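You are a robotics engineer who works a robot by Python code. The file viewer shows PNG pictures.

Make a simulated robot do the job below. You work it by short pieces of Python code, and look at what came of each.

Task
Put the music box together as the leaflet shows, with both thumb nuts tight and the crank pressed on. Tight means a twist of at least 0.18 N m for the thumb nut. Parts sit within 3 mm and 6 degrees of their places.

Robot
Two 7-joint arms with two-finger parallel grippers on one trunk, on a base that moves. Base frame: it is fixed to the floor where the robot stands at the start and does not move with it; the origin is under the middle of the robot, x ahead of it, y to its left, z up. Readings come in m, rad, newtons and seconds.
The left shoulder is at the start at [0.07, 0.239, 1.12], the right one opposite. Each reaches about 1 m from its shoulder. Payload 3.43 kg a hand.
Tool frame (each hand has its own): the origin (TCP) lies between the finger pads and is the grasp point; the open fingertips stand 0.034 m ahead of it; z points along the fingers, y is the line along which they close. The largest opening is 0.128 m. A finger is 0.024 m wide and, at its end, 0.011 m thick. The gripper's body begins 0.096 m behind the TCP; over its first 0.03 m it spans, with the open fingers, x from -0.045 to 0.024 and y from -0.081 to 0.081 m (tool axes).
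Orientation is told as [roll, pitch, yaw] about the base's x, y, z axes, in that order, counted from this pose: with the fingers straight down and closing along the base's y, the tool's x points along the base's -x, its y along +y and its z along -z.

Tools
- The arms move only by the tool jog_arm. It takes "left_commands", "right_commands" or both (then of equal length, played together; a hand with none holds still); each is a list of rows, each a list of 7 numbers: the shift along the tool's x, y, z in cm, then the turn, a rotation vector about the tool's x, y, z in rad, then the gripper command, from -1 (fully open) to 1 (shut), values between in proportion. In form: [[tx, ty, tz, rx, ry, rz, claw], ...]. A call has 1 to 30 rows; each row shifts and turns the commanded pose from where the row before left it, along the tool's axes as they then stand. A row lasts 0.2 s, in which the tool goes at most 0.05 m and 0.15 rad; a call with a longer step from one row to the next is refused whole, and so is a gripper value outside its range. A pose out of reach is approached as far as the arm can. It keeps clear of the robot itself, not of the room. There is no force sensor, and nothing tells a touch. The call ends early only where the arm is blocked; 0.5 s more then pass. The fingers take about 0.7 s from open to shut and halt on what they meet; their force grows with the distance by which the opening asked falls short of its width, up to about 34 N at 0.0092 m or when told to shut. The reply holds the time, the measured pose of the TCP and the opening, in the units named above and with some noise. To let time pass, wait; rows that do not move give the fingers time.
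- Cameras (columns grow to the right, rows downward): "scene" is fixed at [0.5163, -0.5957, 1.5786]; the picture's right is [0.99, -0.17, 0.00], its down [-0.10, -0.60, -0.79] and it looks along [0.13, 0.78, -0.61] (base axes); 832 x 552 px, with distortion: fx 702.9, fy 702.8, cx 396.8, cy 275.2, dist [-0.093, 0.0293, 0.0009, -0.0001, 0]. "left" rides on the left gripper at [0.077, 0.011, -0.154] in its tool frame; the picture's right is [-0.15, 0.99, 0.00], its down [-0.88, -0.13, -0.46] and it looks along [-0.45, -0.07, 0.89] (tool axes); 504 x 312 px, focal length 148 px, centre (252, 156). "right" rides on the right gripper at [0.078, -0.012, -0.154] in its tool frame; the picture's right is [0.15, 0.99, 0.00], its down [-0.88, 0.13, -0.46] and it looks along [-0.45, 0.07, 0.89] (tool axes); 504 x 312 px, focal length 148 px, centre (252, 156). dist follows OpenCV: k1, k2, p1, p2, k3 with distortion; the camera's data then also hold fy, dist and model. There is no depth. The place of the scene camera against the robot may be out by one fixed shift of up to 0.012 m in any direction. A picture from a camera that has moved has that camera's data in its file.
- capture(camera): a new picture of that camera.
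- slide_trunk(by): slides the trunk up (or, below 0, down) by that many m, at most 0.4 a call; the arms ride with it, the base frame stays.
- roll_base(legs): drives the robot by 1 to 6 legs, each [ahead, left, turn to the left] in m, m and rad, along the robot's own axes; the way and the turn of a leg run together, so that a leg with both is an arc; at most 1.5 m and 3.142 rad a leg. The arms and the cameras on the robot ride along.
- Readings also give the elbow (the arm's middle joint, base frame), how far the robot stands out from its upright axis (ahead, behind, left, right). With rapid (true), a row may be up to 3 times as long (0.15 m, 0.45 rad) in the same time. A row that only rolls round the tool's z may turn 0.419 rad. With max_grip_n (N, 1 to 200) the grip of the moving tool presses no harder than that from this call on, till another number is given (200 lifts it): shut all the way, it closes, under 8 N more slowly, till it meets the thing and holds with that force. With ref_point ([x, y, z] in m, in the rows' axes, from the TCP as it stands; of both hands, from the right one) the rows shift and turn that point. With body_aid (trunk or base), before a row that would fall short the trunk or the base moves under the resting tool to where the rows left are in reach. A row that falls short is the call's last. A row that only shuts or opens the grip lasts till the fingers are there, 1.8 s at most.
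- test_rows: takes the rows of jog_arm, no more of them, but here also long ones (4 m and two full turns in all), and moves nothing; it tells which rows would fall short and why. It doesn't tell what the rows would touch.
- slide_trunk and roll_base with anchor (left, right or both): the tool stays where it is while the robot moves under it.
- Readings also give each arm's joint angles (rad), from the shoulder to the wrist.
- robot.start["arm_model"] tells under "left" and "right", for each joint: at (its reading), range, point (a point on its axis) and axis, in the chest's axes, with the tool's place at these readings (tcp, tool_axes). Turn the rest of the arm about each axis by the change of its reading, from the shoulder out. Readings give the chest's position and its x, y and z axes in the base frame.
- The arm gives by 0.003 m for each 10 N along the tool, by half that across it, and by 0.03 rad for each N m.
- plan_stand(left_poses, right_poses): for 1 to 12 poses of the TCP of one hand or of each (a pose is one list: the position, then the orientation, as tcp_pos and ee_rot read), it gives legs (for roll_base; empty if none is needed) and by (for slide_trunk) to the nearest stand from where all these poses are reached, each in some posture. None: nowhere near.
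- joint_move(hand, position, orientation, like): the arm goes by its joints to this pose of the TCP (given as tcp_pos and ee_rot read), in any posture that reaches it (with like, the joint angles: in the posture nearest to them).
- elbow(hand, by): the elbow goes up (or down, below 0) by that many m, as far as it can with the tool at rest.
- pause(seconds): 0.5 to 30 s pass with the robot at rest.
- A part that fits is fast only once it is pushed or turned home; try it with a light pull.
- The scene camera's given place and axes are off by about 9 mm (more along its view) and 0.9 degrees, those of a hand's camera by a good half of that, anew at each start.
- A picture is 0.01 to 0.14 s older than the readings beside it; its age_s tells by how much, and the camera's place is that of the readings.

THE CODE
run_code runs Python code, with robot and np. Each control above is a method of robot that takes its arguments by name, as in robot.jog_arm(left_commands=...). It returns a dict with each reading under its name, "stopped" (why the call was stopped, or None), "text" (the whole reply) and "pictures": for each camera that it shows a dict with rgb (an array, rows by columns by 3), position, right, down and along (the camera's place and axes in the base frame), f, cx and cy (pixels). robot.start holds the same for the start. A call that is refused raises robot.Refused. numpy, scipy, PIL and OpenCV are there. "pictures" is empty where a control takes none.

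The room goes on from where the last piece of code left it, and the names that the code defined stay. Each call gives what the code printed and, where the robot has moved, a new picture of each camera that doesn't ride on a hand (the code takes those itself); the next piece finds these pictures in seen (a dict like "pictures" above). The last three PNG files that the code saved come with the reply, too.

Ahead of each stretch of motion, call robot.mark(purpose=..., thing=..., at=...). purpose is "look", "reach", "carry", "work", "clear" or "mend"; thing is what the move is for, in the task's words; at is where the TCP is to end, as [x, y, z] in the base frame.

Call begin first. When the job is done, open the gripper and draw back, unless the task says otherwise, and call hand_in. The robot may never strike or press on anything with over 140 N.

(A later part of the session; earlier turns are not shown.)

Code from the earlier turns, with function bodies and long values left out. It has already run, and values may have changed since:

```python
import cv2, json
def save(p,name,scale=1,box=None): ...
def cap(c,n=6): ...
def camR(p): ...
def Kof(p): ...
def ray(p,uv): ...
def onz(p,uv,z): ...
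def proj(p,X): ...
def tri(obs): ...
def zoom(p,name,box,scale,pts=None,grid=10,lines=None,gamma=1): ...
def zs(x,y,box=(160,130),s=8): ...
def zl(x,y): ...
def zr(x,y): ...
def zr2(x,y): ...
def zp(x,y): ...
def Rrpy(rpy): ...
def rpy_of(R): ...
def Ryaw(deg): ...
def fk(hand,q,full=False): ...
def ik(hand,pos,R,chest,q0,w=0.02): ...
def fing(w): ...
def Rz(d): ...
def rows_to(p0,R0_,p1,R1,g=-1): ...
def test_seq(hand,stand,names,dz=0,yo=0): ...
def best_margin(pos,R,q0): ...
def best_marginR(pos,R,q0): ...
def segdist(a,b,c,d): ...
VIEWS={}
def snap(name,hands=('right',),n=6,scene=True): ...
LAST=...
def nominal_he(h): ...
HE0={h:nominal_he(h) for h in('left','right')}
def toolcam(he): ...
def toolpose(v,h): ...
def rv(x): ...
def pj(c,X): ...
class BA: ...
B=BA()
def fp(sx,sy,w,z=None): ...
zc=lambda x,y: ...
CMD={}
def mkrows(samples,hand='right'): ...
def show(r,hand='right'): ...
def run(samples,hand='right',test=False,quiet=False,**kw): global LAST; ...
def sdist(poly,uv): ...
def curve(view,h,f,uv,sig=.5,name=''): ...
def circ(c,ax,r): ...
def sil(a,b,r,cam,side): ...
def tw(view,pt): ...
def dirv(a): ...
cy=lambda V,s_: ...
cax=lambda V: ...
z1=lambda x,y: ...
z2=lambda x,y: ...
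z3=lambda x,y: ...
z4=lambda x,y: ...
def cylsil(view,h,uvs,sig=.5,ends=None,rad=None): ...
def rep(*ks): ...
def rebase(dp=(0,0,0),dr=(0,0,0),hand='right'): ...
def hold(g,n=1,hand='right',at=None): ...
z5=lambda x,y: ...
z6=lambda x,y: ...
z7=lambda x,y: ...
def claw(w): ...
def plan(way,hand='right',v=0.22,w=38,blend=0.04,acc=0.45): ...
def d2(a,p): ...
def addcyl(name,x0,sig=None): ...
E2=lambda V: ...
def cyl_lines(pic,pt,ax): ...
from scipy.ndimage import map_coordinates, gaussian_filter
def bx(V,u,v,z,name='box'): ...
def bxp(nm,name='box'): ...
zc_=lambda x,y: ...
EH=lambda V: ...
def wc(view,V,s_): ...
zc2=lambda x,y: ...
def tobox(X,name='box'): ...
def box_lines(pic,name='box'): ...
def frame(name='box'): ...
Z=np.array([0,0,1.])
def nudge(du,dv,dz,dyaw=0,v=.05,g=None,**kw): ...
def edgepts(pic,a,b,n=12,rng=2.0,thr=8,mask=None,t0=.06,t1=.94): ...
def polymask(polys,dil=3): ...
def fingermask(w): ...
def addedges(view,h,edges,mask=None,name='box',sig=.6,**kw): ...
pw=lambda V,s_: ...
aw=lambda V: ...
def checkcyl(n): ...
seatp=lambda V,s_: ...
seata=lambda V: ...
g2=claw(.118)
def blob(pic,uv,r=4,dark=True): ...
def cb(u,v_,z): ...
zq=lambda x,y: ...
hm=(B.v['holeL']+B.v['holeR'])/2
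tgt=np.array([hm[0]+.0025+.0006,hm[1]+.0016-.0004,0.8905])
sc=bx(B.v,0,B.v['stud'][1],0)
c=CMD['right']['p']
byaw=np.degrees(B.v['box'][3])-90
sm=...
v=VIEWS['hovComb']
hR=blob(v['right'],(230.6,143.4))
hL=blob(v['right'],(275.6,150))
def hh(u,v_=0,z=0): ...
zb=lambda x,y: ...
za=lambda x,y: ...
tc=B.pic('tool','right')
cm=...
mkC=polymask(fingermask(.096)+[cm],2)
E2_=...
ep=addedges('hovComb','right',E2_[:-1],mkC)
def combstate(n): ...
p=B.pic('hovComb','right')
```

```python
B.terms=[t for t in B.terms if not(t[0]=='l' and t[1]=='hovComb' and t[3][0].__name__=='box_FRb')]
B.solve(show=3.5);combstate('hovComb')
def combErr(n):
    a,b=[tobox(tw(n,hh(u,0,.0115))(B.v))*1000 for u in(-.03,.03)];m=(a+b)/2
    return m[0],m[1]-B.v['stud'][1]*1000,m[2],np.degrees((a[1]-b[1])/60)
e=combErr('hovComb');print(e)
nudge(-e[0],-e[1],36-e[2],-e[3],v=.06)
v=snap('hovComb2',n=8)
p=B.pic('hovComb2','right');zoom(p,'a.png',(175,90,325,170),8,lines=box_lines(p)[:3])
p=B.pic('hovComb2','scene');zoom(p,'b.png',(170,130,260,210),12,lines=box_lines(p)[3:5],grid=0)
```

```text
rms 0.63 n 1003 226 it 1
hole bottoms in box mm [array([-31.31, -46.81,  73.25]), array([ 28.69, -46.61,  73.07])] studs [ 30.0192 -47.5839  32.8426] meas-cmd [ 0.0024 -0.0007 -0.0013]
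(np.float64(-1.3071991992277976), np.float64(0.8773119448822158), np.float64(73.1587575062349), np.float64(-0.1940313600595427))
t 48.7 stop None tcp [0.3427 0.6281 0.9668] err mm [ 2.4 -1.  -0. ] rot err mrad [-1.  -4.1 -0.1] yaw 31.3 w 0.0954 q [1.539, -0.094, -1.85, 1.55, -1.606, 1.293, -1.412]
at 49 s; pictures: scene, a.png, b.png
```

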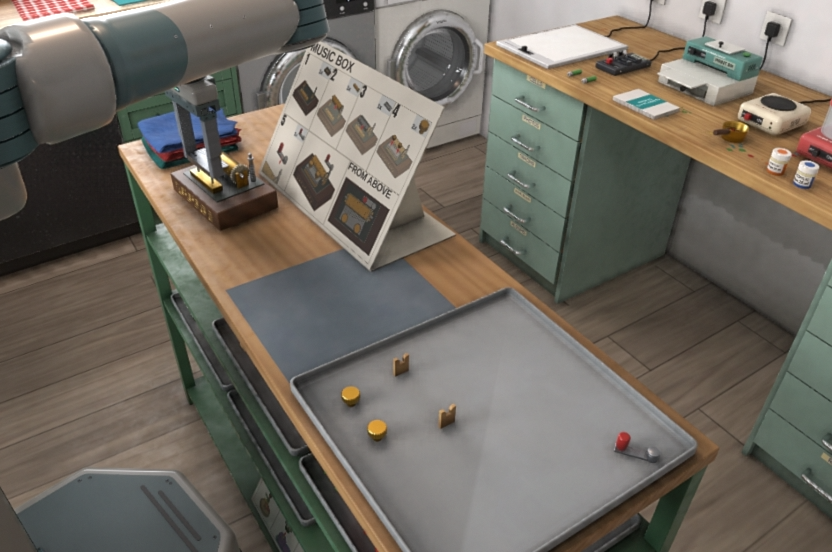

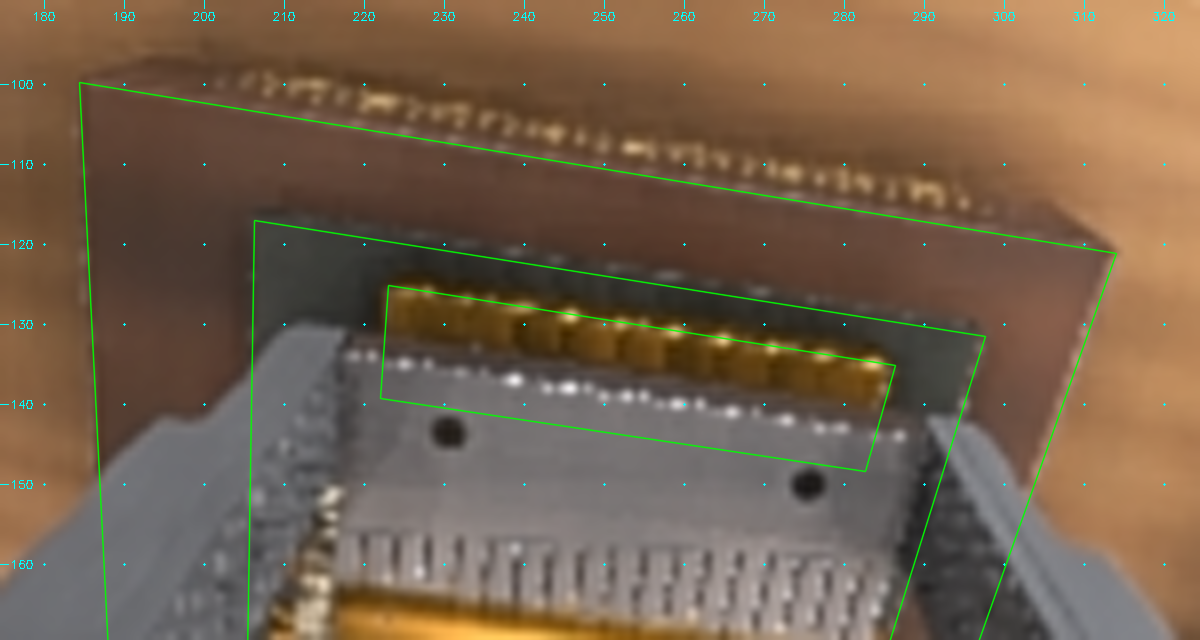

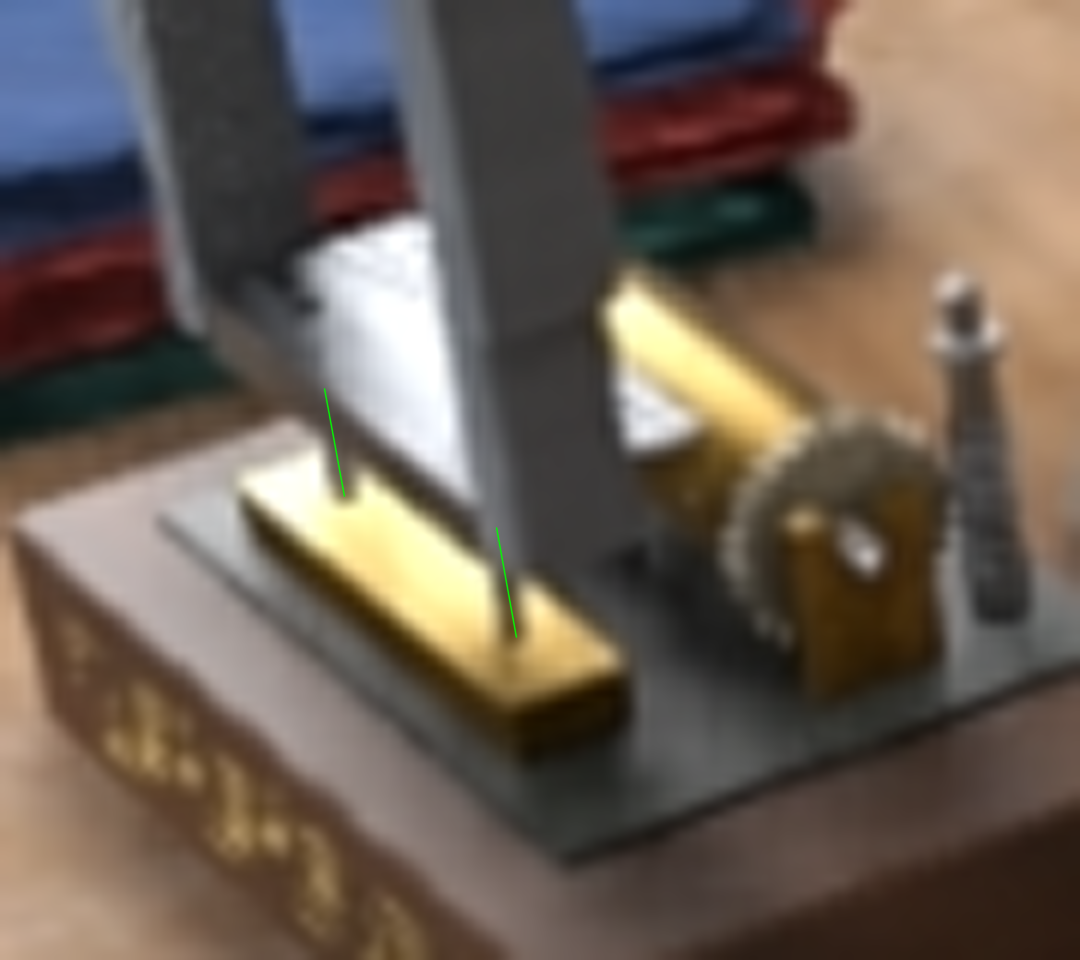

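```python
def ridgepts(pic,a,b,n=8,rng=2,mask=None):
    im=pic['rgb'].astype(float).mean(2);A,Bb=proj(pic,[a,b]);d=(Bb-A)/np.linalg.norm(Bb-A);nr=np.array([-d[1],d[0]]);out=[];s=np.arange(-rng,rng+.01,.1);L=np.linalg.norm(Bb-A)/n/2
    for t in (np.arange(n)+.5)/n:
        q=proj(pic,a+(b-a)*t)[0]
        if mask is not None and mask[int(round(q[1])),int(round(q[0]))]:continue
        P_=q+s[:,None,None]*nr+np.linspace(-L,L,15)[None,:,None]*d
        pr=map_coordinates(im,[P_[...,1],P_[...,0]],order=3,prefilter=False).mean(1);i=np.argmax(pr)
        if 1<i<len(s)-2:out.append(q+nr*s[i])
    return np.array(out)
def addridge(view,a,b,mask=None,name='box',sig=.4,n=6):
    pic=B.pic(view,'right');fa,fb=bxp(a,name),bxp(b,name);e=ridgepts(pic,fa(B.v),fb(B.v),n=n,mask=mask)
    if len(e):B.line(view,'right',fa,fb,e,sig)
    return list(e)
E3=[('box_FL','box_BL'),('box_BR','box_FR'),('pl_FL','pl_BL'),('pl_BR','pl_FR'),('k_FL','k_BL'),('k_BR','k_FR')]
addridge('hovComb','k_FR','k_FL',mkC)
ep=addedges('hovComb2','right',E3,mkC)+addridge('hovComb2','k_FR','k_FL',mkC)
za=lambda x,y:zs(x,y,(175,90),8)
for k,uv in dict(k_FR=za(385,287),k_FL=za(892,364),box_FR=za(74,83),box_FL=za(1117,251)).items():B.obs('hovComb2','right',bxp(k),uv,.45)
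zb=lambda x,y:zs(x,y,(170,130),12)
B.obs('hovComb2','scene',tw('hovComb2',hh(-.0478,.0306)),zb(704,430),.6)
B.solve(show=3.5);combstate('hovComb');combstate('hovComb2');print(combErr('hovComb2'))
```

```text
rms 0.63 n 1044 232 it 1
hole bottoms in box mm [array([-31.3 , -47.14,  73.06]), array([ 28.7 , -46.87,  72.89])] studs [ 30.0083 -47.6517  32.796 ] meas-cmd [ 0.0036 -0.0015  0.0358]
hole bottoms in box mm [array([-30.17, -47.34,  36.43]), array([ 29.83, -47.58,  36.53])] studs [ 30.0083 -47.6517  32.796 ] meas-cmd [ 0.0027 -0.001  -0.0007]
(np.float64(-0.1738095185327566), np.float64(0.19386389954062366), np.float64(36.476208811998475), np.float64(0.23076023825857941))
at 49 s; pictures: none, as the robot has not moved
```

```python
def zerr(n=1):
    p=robot.capture(camera='right')['pictures']['right'];t,R=HE0['right'];tR=Rrpy(LAST['right_ee_rot'])
    return ((np.array(LAST['right_tcp_pos'])+p['position']-tR@t)/2-CMD['right']['p'])*1000
nudge(0.2,-0.2,-8,-0.1,v=.02);e=zerr();print(e)
if e[2]<1.6:
    nudge(0,0,-17,v=.025);print(zerr())
v=snap('inComb',n=8)
p=B.pic('inComb','right');zoom(p,'a.png',(175,90,325,195),8,lines=box_lines(p)[:2])
p=B.pic('inComb','scene');zoom(p,'b.png',(170,130,260,210),12,grid=0)
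```

```text
t 50.4 stop None tcp [0.342  0.6277 0.9587] err mm [ 2.  -1.5 -0.1] rot err mrad [-4.1 -4.8  0.7] yaw 31.2 w 0.0954 q [1.525, -0.105, -1.861, 1.532, -1.611, 1.29, -1.417]
[ 1.941  -0.5114 -0.7593]
t 51.5 stop None tcp [0.3417 0.6291 0.9439] err mm [ 1.7 -0.1  2.1] rot err mrad [-0.2 -3.6  1.7] yaw 31.2 w 0.0954 q [1.503, -0.105, -1.874, 1.52, -1.63, 1.272, -1.422]
[2.672  0.4728 1.6007]
at 51 s; pictures: scene, a.png, b.png
```

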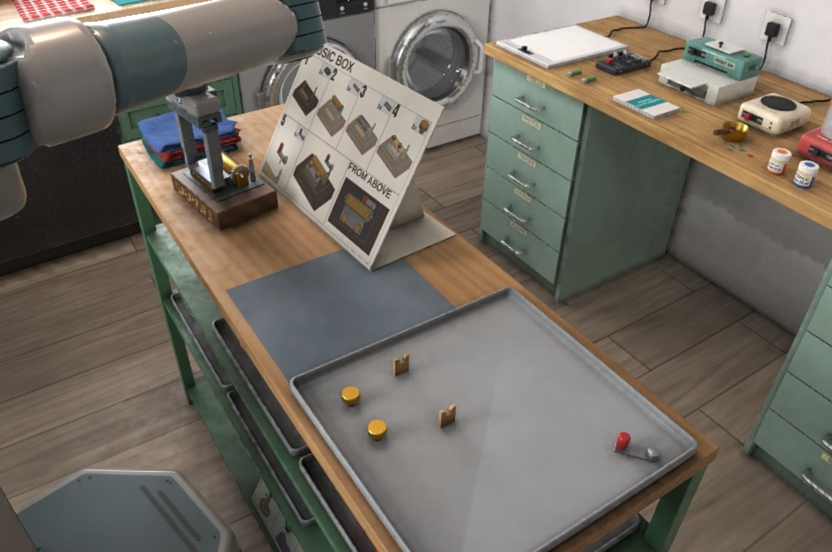

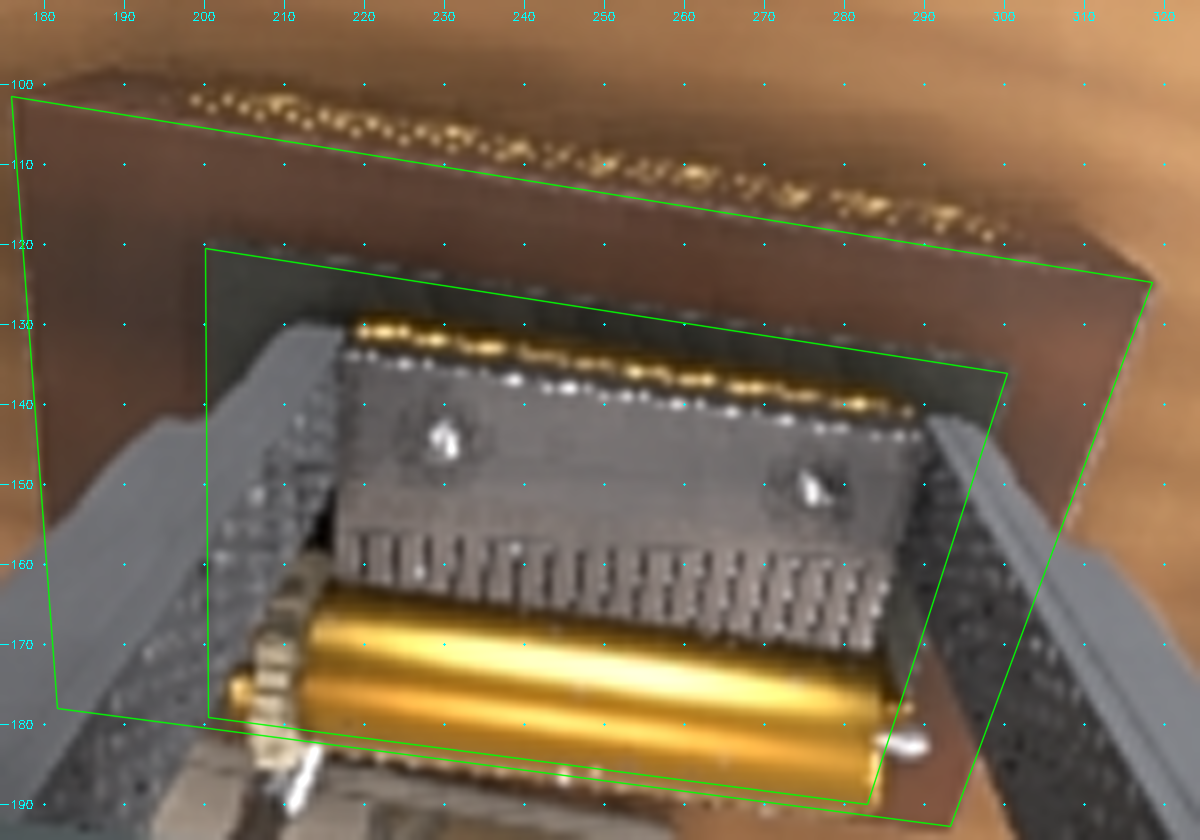

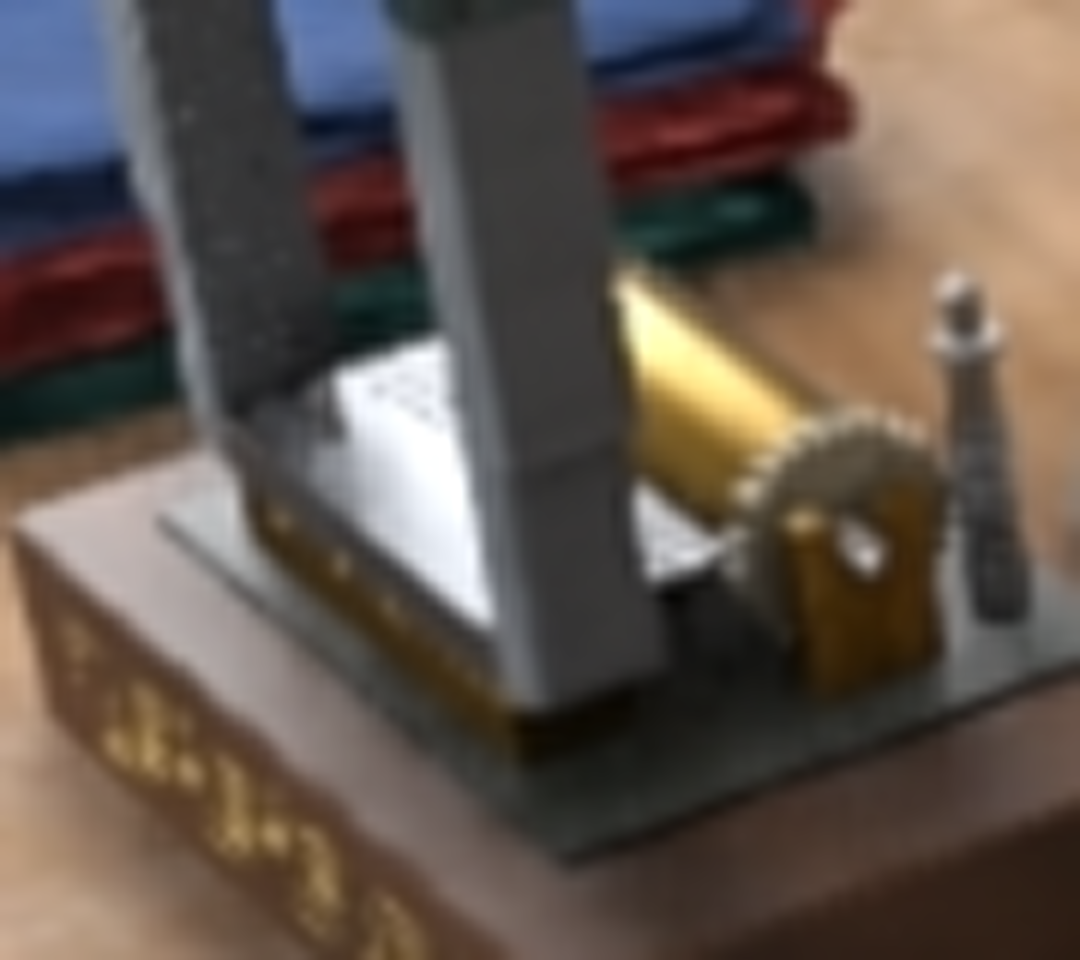

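```python
c=CMD['right'];p0=c['p'].copy();y0=c['yaw'];g1=claw(.108);g3=claw(.042)
robot.mark(purpose='clear',thing='music box comb',at=[float(p0[0]),float(p0[1]),0.985])
run([np.r_[p0+[0,0,.0015],y0,1.0],np.r_[p0+[0,0,.0015],y0,g1]],quiet=True)
run(plan([([p0[0],p0[1],0.985],y0,g1)],v=.15))
v=snap('combDone',n=6)
rep('nut1','nut2')
n1=B.v['nut1']
sm=plan([([p0[0]+.015,p0[1]-.04,1.02],y0+2,g1),([0.49,0.33,1.02],45,g3),([n1[0],n1[1],0.99],58,g3),([n1[0],n1[1],0.93],58,g3)],blend=.05)
run(sm,test=True)
robot.mark(purpose='reach',thing='thumb nut',at=[float(n1[0]),float(n1[1]),0.897])
run(sm)
v=snap('preNut1',n=6)
p=B.pic('combDone','right');zoom(p,'a.png',(175,90,325,195),8,lines=box_lines(p)[:2])
p=B.pic('preNut1','right');zoom(p,'b.png',(205,70,305,180),9,lines=[proj(p,circ(B.v[k],[0,0,1],.0127)) for k in('nut1','nut2')])
zoom(B.pic('combDone','scene'),'c.png',(170,130,260,210),12)
```

```text
t 53.6 stop None tcp [0.3423 0.6298 0.9858] err mm [2.3 0.6 0.8] rot err mrad [-2.9 -2.9  1.7] yaw 31.2 w 0.1085 q [1.569, -0.096, -1.838, 1.555, -1.573, 1.306, -1.414]
nut1 [0.566  0.0541 0.8753] [0.5 0.6 1. ]
nut2 [ 0.5933 -0.01    0.8751] [0.6 0.6 1. ]
every row is in reach 19
t 58.3 stop None tcp [0.5658 0.0531 0.9316] err mm [-0.2 -1.   1.6] rot err mrad [-0.2 -2.2 -0.3] yaw 58.0 w 0.0417 q [1.592, 1.468, -2.142, 2.316, -1.965, 1.175, -2.606]
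at 58 s; pictures: scene, a.png, b.png, c.png
```

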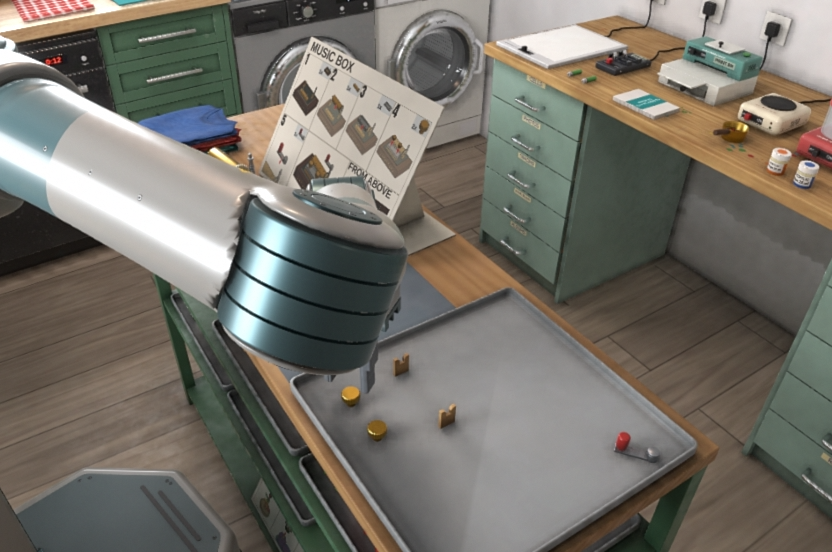

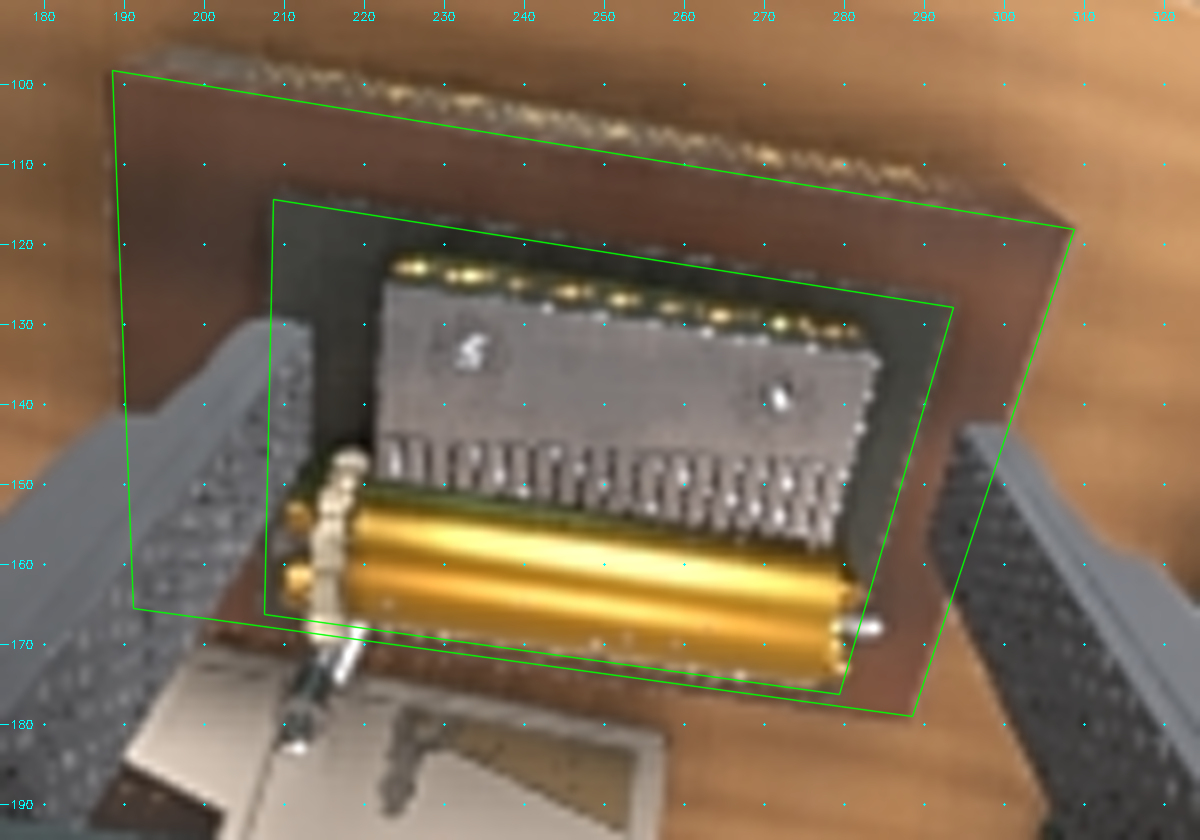

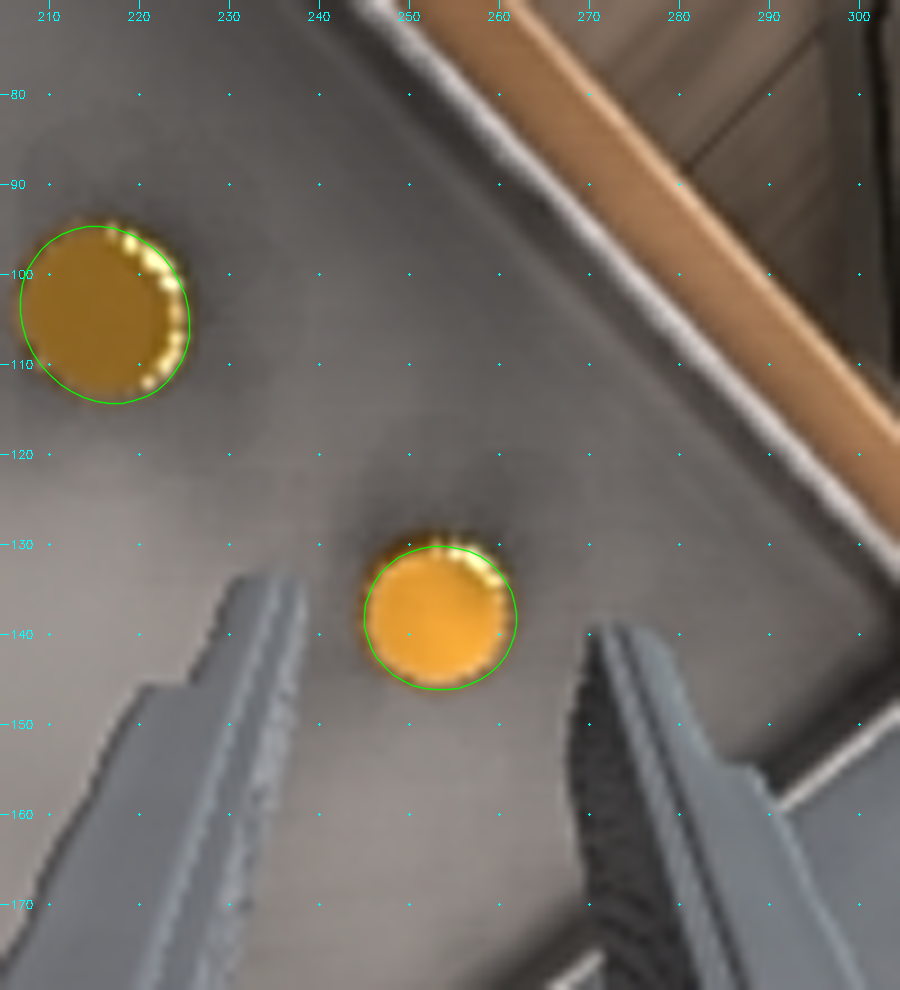

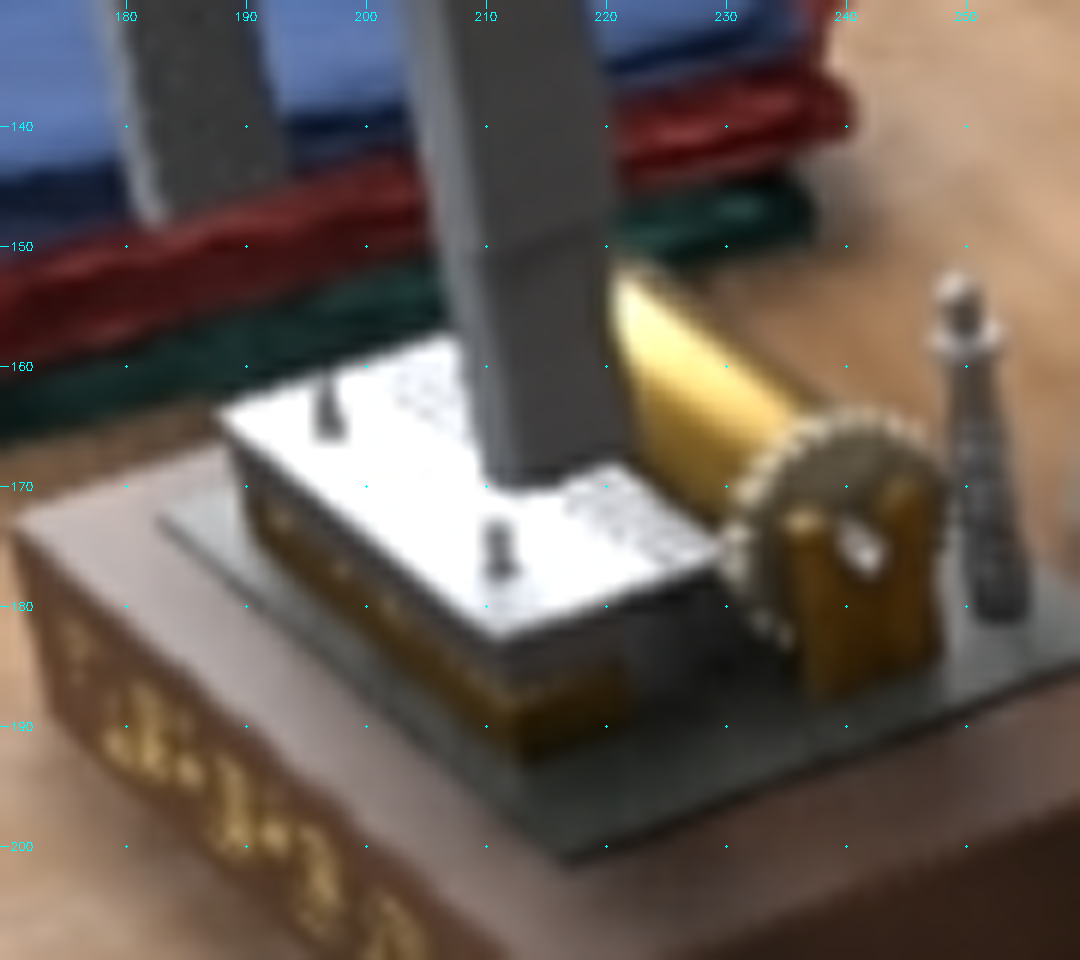

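```python
B.var('nuts',[.010,.021,.006],[.003,.003,.002]) # head thickness, height, shank radius
def nuthull(top,ax,V,c,shank=True):
    R_=V['nutd'][0];th,H,rs=V['nuts']
    P_=[circ(top,ax,R_-.0007),circ(top-ax*.0007,ax,R_),circ(top-ax*th,ax,R_)]
    return np.concatenate(P_)
def hullcurve(view,h,f,uv,sig=.5,name=''):
    B.cam(view,h);uv=np.array(uv,float)
    def g(V):
        c=B.cam(view,h,V);q=pj(c,f(V,c));i=cv2.convexHull(q.astype(np.float32),returnPoints=False)[:,0];return sdist(q[np.r_[i,i[0]]],uv)/sig
    B.fn(name+' '+view+' '+h,g)
def radial(pic,c,angs,r0,r1):
    im=pic['rgb'].astype(float);ch_=(im[...,0]-im[...,2])/(im[...,0]+im[...,2]+40);out=[];s=np.arange(r0,r1,.1)
    for a in np.radians(angs):
        d=np.array([np.cos(a),np.sin(a)]);P_=c+s[:,None]*d
        pr=np.stack([map_coordinates(im[...,k],[P_[:,1],P_[:,0]],order=3,prefilter=False) for k in range(3)],1)
        cr=pr[:,0]-pr[:,2];lo=cr[-5:].mean();hi=np.median(cr[:8]);i=np.where(cr>(lo+hi)/2)[0]
        if len(i):out.append(c+s[i[-1]]*d)
    return np.array(out)
p=B.pic('preNut1','right')
e1=radial(p,np.array([253,137.8]),np.arange(-10,200,20),5,12);e2=radial(p,np.array([216,104.3]),np.arange(60,250,20),5,14)
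# old circle terms stay; add these
hullcurve('preNut1','right',lambda V,c:nuthull(V['nut1'],Z,V,c),e1,.5,'nut1');hullcurve('preNut1','right',lambda V,c:nuthull(V['nut2'],Z,V,c),e2,.5,'nut2')
zb=lambda x,y:zs(x,y,(205,70),9)
hullcurve('preNut1','right',lambda V,c:nuthull(V['nut1'],Z,V,c),[zb(437,532),zb(392,548),zb(486,548)],.5,'nut1')
curve('start','scene',lambda V,c:circ(V['nut1']-Z*V['nuts'][0],Z,V['nutd'][0]),[z3(125,620),z3(170,636),z3(220,615)],.6,'nut1b')
curve('start','scene',lambda V,c:circ(V['nut2']-Z*V['nuts'][0],Z,V['nutd'][0]),[z3(333,893),z3(380,909),z3(430,890)],.6,'nut2b')
curve('start','scene',lambda V,c:circ(V['nut1']-Z*V['nuts'][1],Z,V['nuts'][2]),[z3(140,640),z3(170,655),z3(200,640)],.6,'nut1s')
curve('start','scene',lambda V,c:circ(V['nut2']-Z*V['nuts'][1],Z,V['nuts'][2]),[z3(350,912),z3(380,928),z3(410,912)],.6,'nut2s')
B.fn('tray',lambda V:np.array([V['nut1'][2]-V['nuts'][1]-(V['holeL'][2]-V['combd'][3]),V['nut1'][2]-V['nut2'][2]])/[.0007,.0002])
B.solve(show=3);rep('he_right','nut1','nut2','nutd','nuts','combd')
tp,tR=B.tool('preNut1');print('nut in tool',tR.T@(B.v['nut1']-tp),'meas-cmd',tp-CMD['right']['p'],'rel',B.v['nut1']-tp)
def nut_lines(pic,top,ax=Z):
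    V=B.v;return [proj(pic,l) for l in[circ(top,ax,V['nutd'][0]),circ(top-ax*V['nuts'][0],ax,V['nutd'][0]),circ(top-ax*V['nuts'][1],ax,V['nuts'][2])]]
p=B.pic('preNut1','right');zoom(p,'a.png',(200,85,275,155),13,lines=nut_lines(p,B.v['nut1'])+nut_lines(p,B.v['nut2']),pts=np.r_[e1,e2],grid=0)
p=B.pic('hovCyl','scene');zoom(p,'b.png',(335,378,395,448),14,lines=nut_lines(p,B.v['nut1']),grid=0,gamma=.7)
p=B.pic('stand','right');zoom(p,'c.png',(68,60,120,92),18,lines=nut_lines(p,B.v['nut1']),grid=0,gamma=.7)
```

```text
rms 0.62 n 1103 253 it 3
   o hovCyl2 right pl_FL [216.5625  78.3125] [3.  0.1]
   o preComb scene f [528. 399.] [ 0.8 -3.1]
he_right [ 0.0004 -0.0002  0.0014  0.0045  0.0082  0.0061] [0.4 0.3 0.8 1.6 1.2 1.2]
nut1 [0.5661 0.0539 0.8752] [0.4 0.4 0.9]
nut2 [ 0.5935 -0.0102  0.8752] [0.5 0.4 0.9]
nutd [0.0125] [0.1]
nuts [0.0081 0.0207 0.0061] [0.7 1.  0.6]
combd [ 0.0479 -0.0105  0.0306  0.0113  0.0117] [0.3 0.4 0.5 0.7 0.8]
nut in tool [ 0.0007 -0.0004  0.0565] meas-cmd [0.0001 0.0005 0.0017] rel [ 0.     -0.0008 -0.0565]
at 58 s; pictures: a.png, b.png, c.png
```

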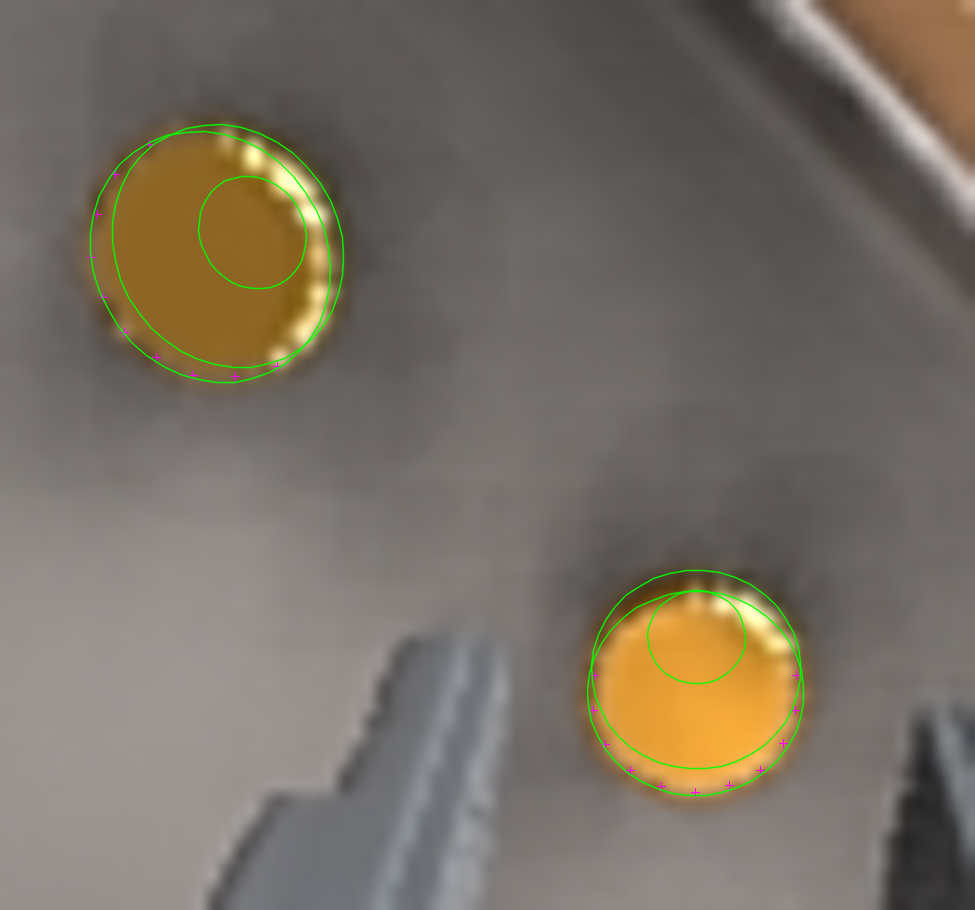

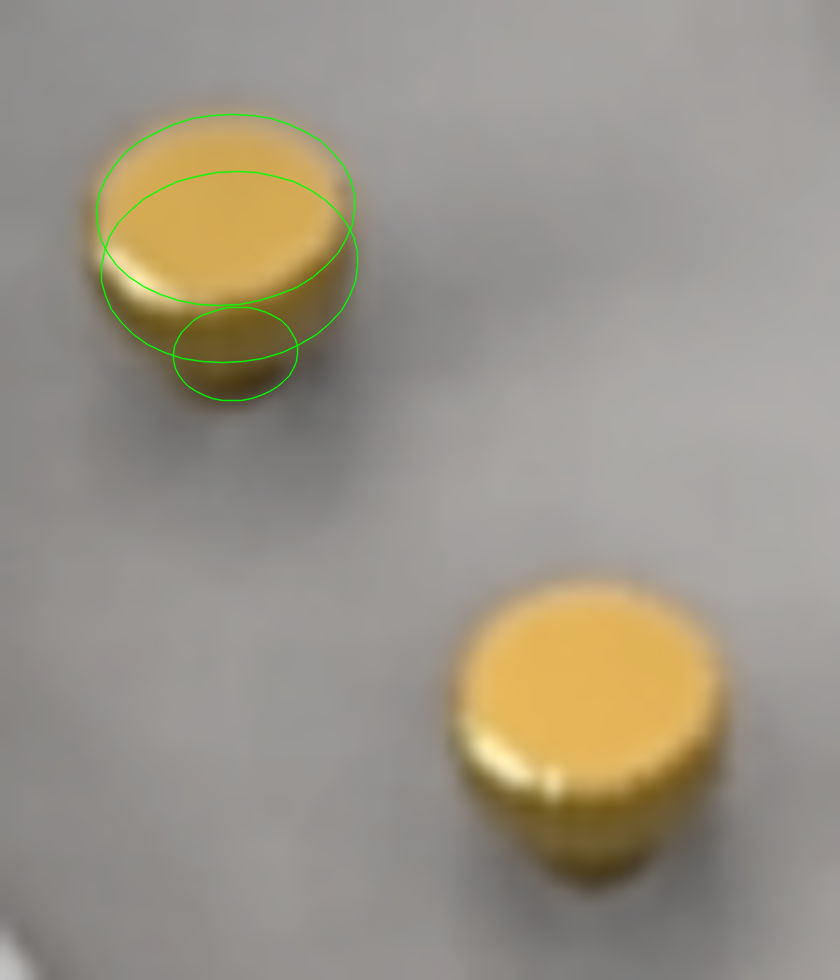

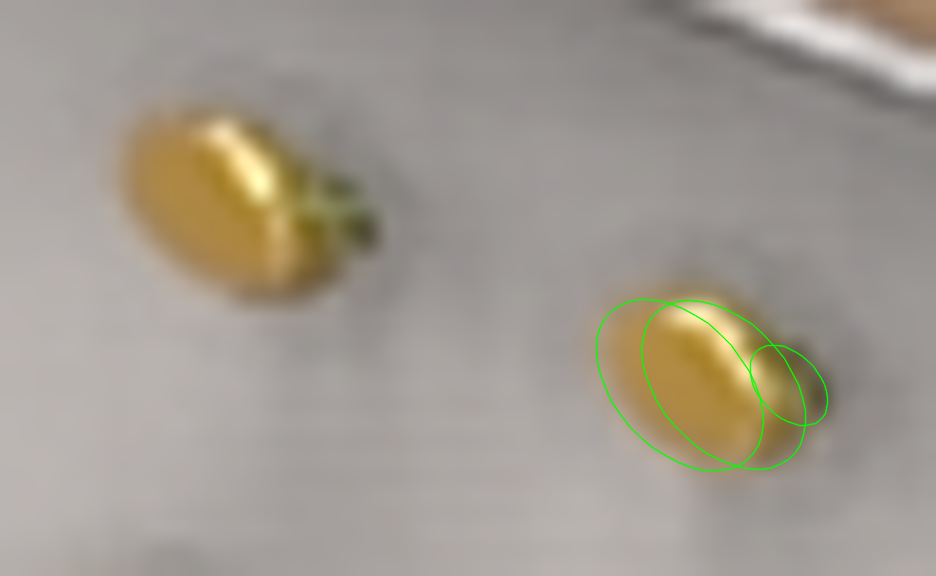

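```python
c=CMD['right'];tgt=c['p']+[0,-.0006,-.0355]
sm=plan([(tgt,c['yaw'],g3)],v=.08)
sm+=hold(g3,1,at=sm[-1])+hold(1.0,2,at=sm[-1])
run(sm)
v=snap('gripNut1')
tp,tR=B.tool('gripNut1');print(tR.T@(B.v['nut1']-tp))
tc=B.pic('tool','right');zoom(v['right'],'a.png',(225,120,285,175),16,lines=nut_lines(tc,np.array([0,0,.021]),-Z)[:2])
zoom(v['right'],'b.png',(225,120,285,175),16)
```

```text
t 60.3 stop None tcp [0.5662 0.0536 0.8943] err mm [ 0.2  0.1 -0.2] rot err mrad [-0.8  0.5 -0.3] yaw 58.0 w 0.024 q [1.506, 1.422, -2.169, 2.265, -2.044, 1.086, -2.569]
[-0.0001  0.0005  0.0184]
at 60 s; pictures: scene, a.png, b.png
```

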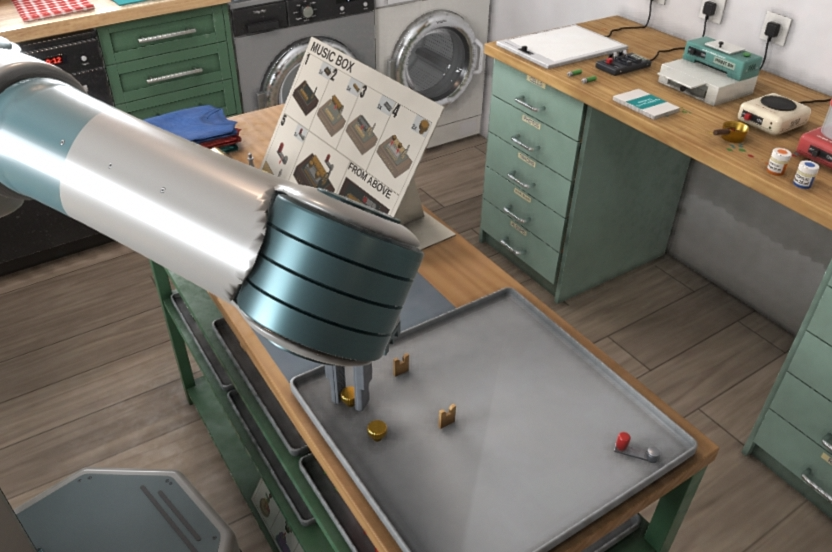

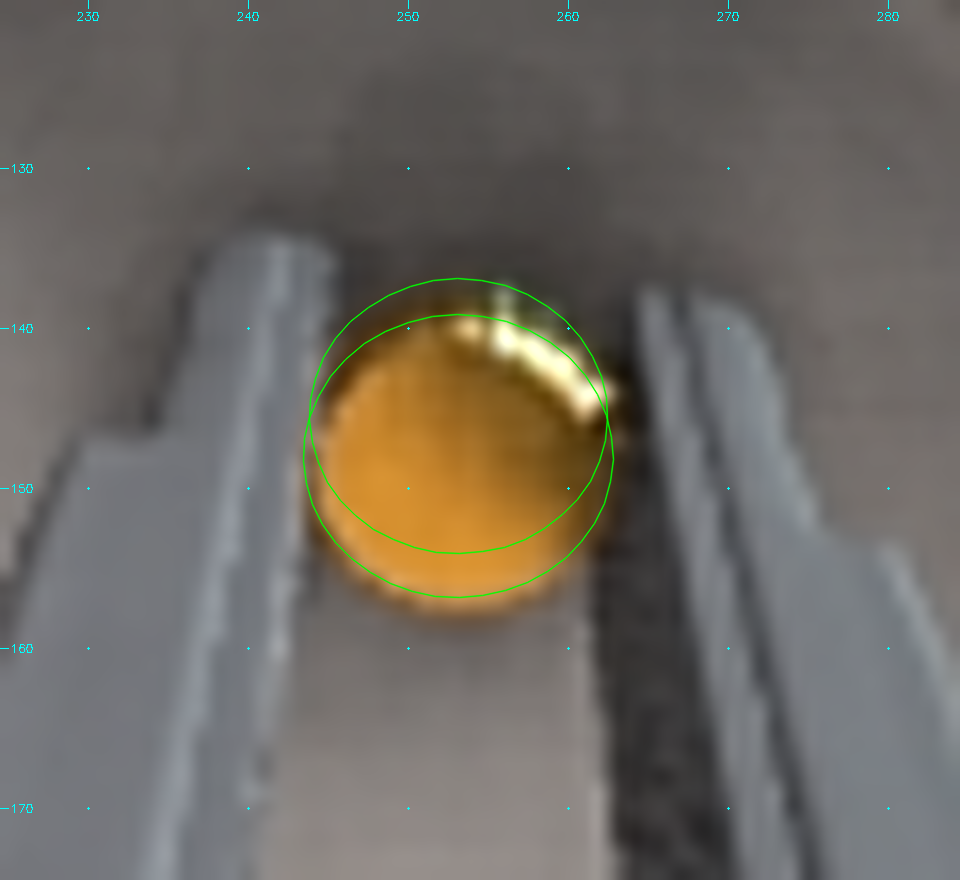

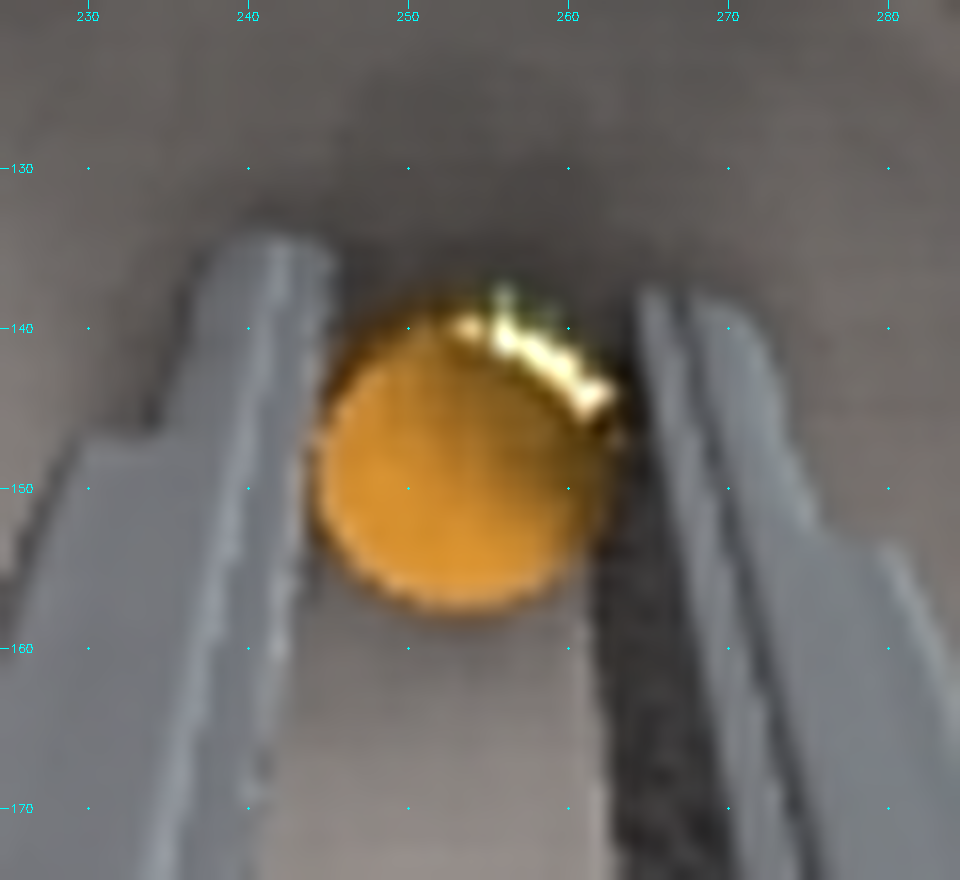

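```python
sL=bxp('studL')(B.v);sR=bxp('studR')(B.v);print(sL,sR)
c=CMD['right']['p'];t=sL-[.0023,-.0006,0]
sm=plan([([c[0],c[1],0.97],58,1.0),([0.46,0.35,1.02],85,1.0),([t[0],t[1],1.02],114,1.0),([t[0],t[1],0.974],114,1.0)],blend=.05)
run(sm,test=True)
robot.mark(purpose='carry',thing='thumb nut',at=[float(sL[0]),float(sL[1]),0.964])
run(sm);print(LAST['text'].split('\n')[11])
v=snap('hovNut1',n=8)
p=B.pic('hovNut1','right');zoom(p,'a.png',(195,55,335,195),7,lines=box_lines(p)[:2]+box_lines(p)[3:5])
p=B.pic('hovNut1','scene');tp,tR=B.tool('hovNut1');zoom(p,'b.png',(165,120,245,200),13,lines=nut_lines(p,tp+tR@[0,0,.0188])[2:]+box_lines(p)[4:5])
```

```text
[0.3273 0.6541 0.9256] [0.358  0.6026 0.9256]
every row is in reach 20
t 65.6 stop None tcp [0.3264 0.6562 0.9725] err mm [ 1.4  1.5 -1.5] rot err mrad [ 1.2 -2.7 -0.7] yaw 114.0 w 0.024 q [1.531, -0.164, -1.829, 1.452, -1.587, 1.314, -2.885]
right joints allow a turn about the tool's z of: [6.109, 0.0]
at 66 s; pictures: scene, a.png, b.png
```

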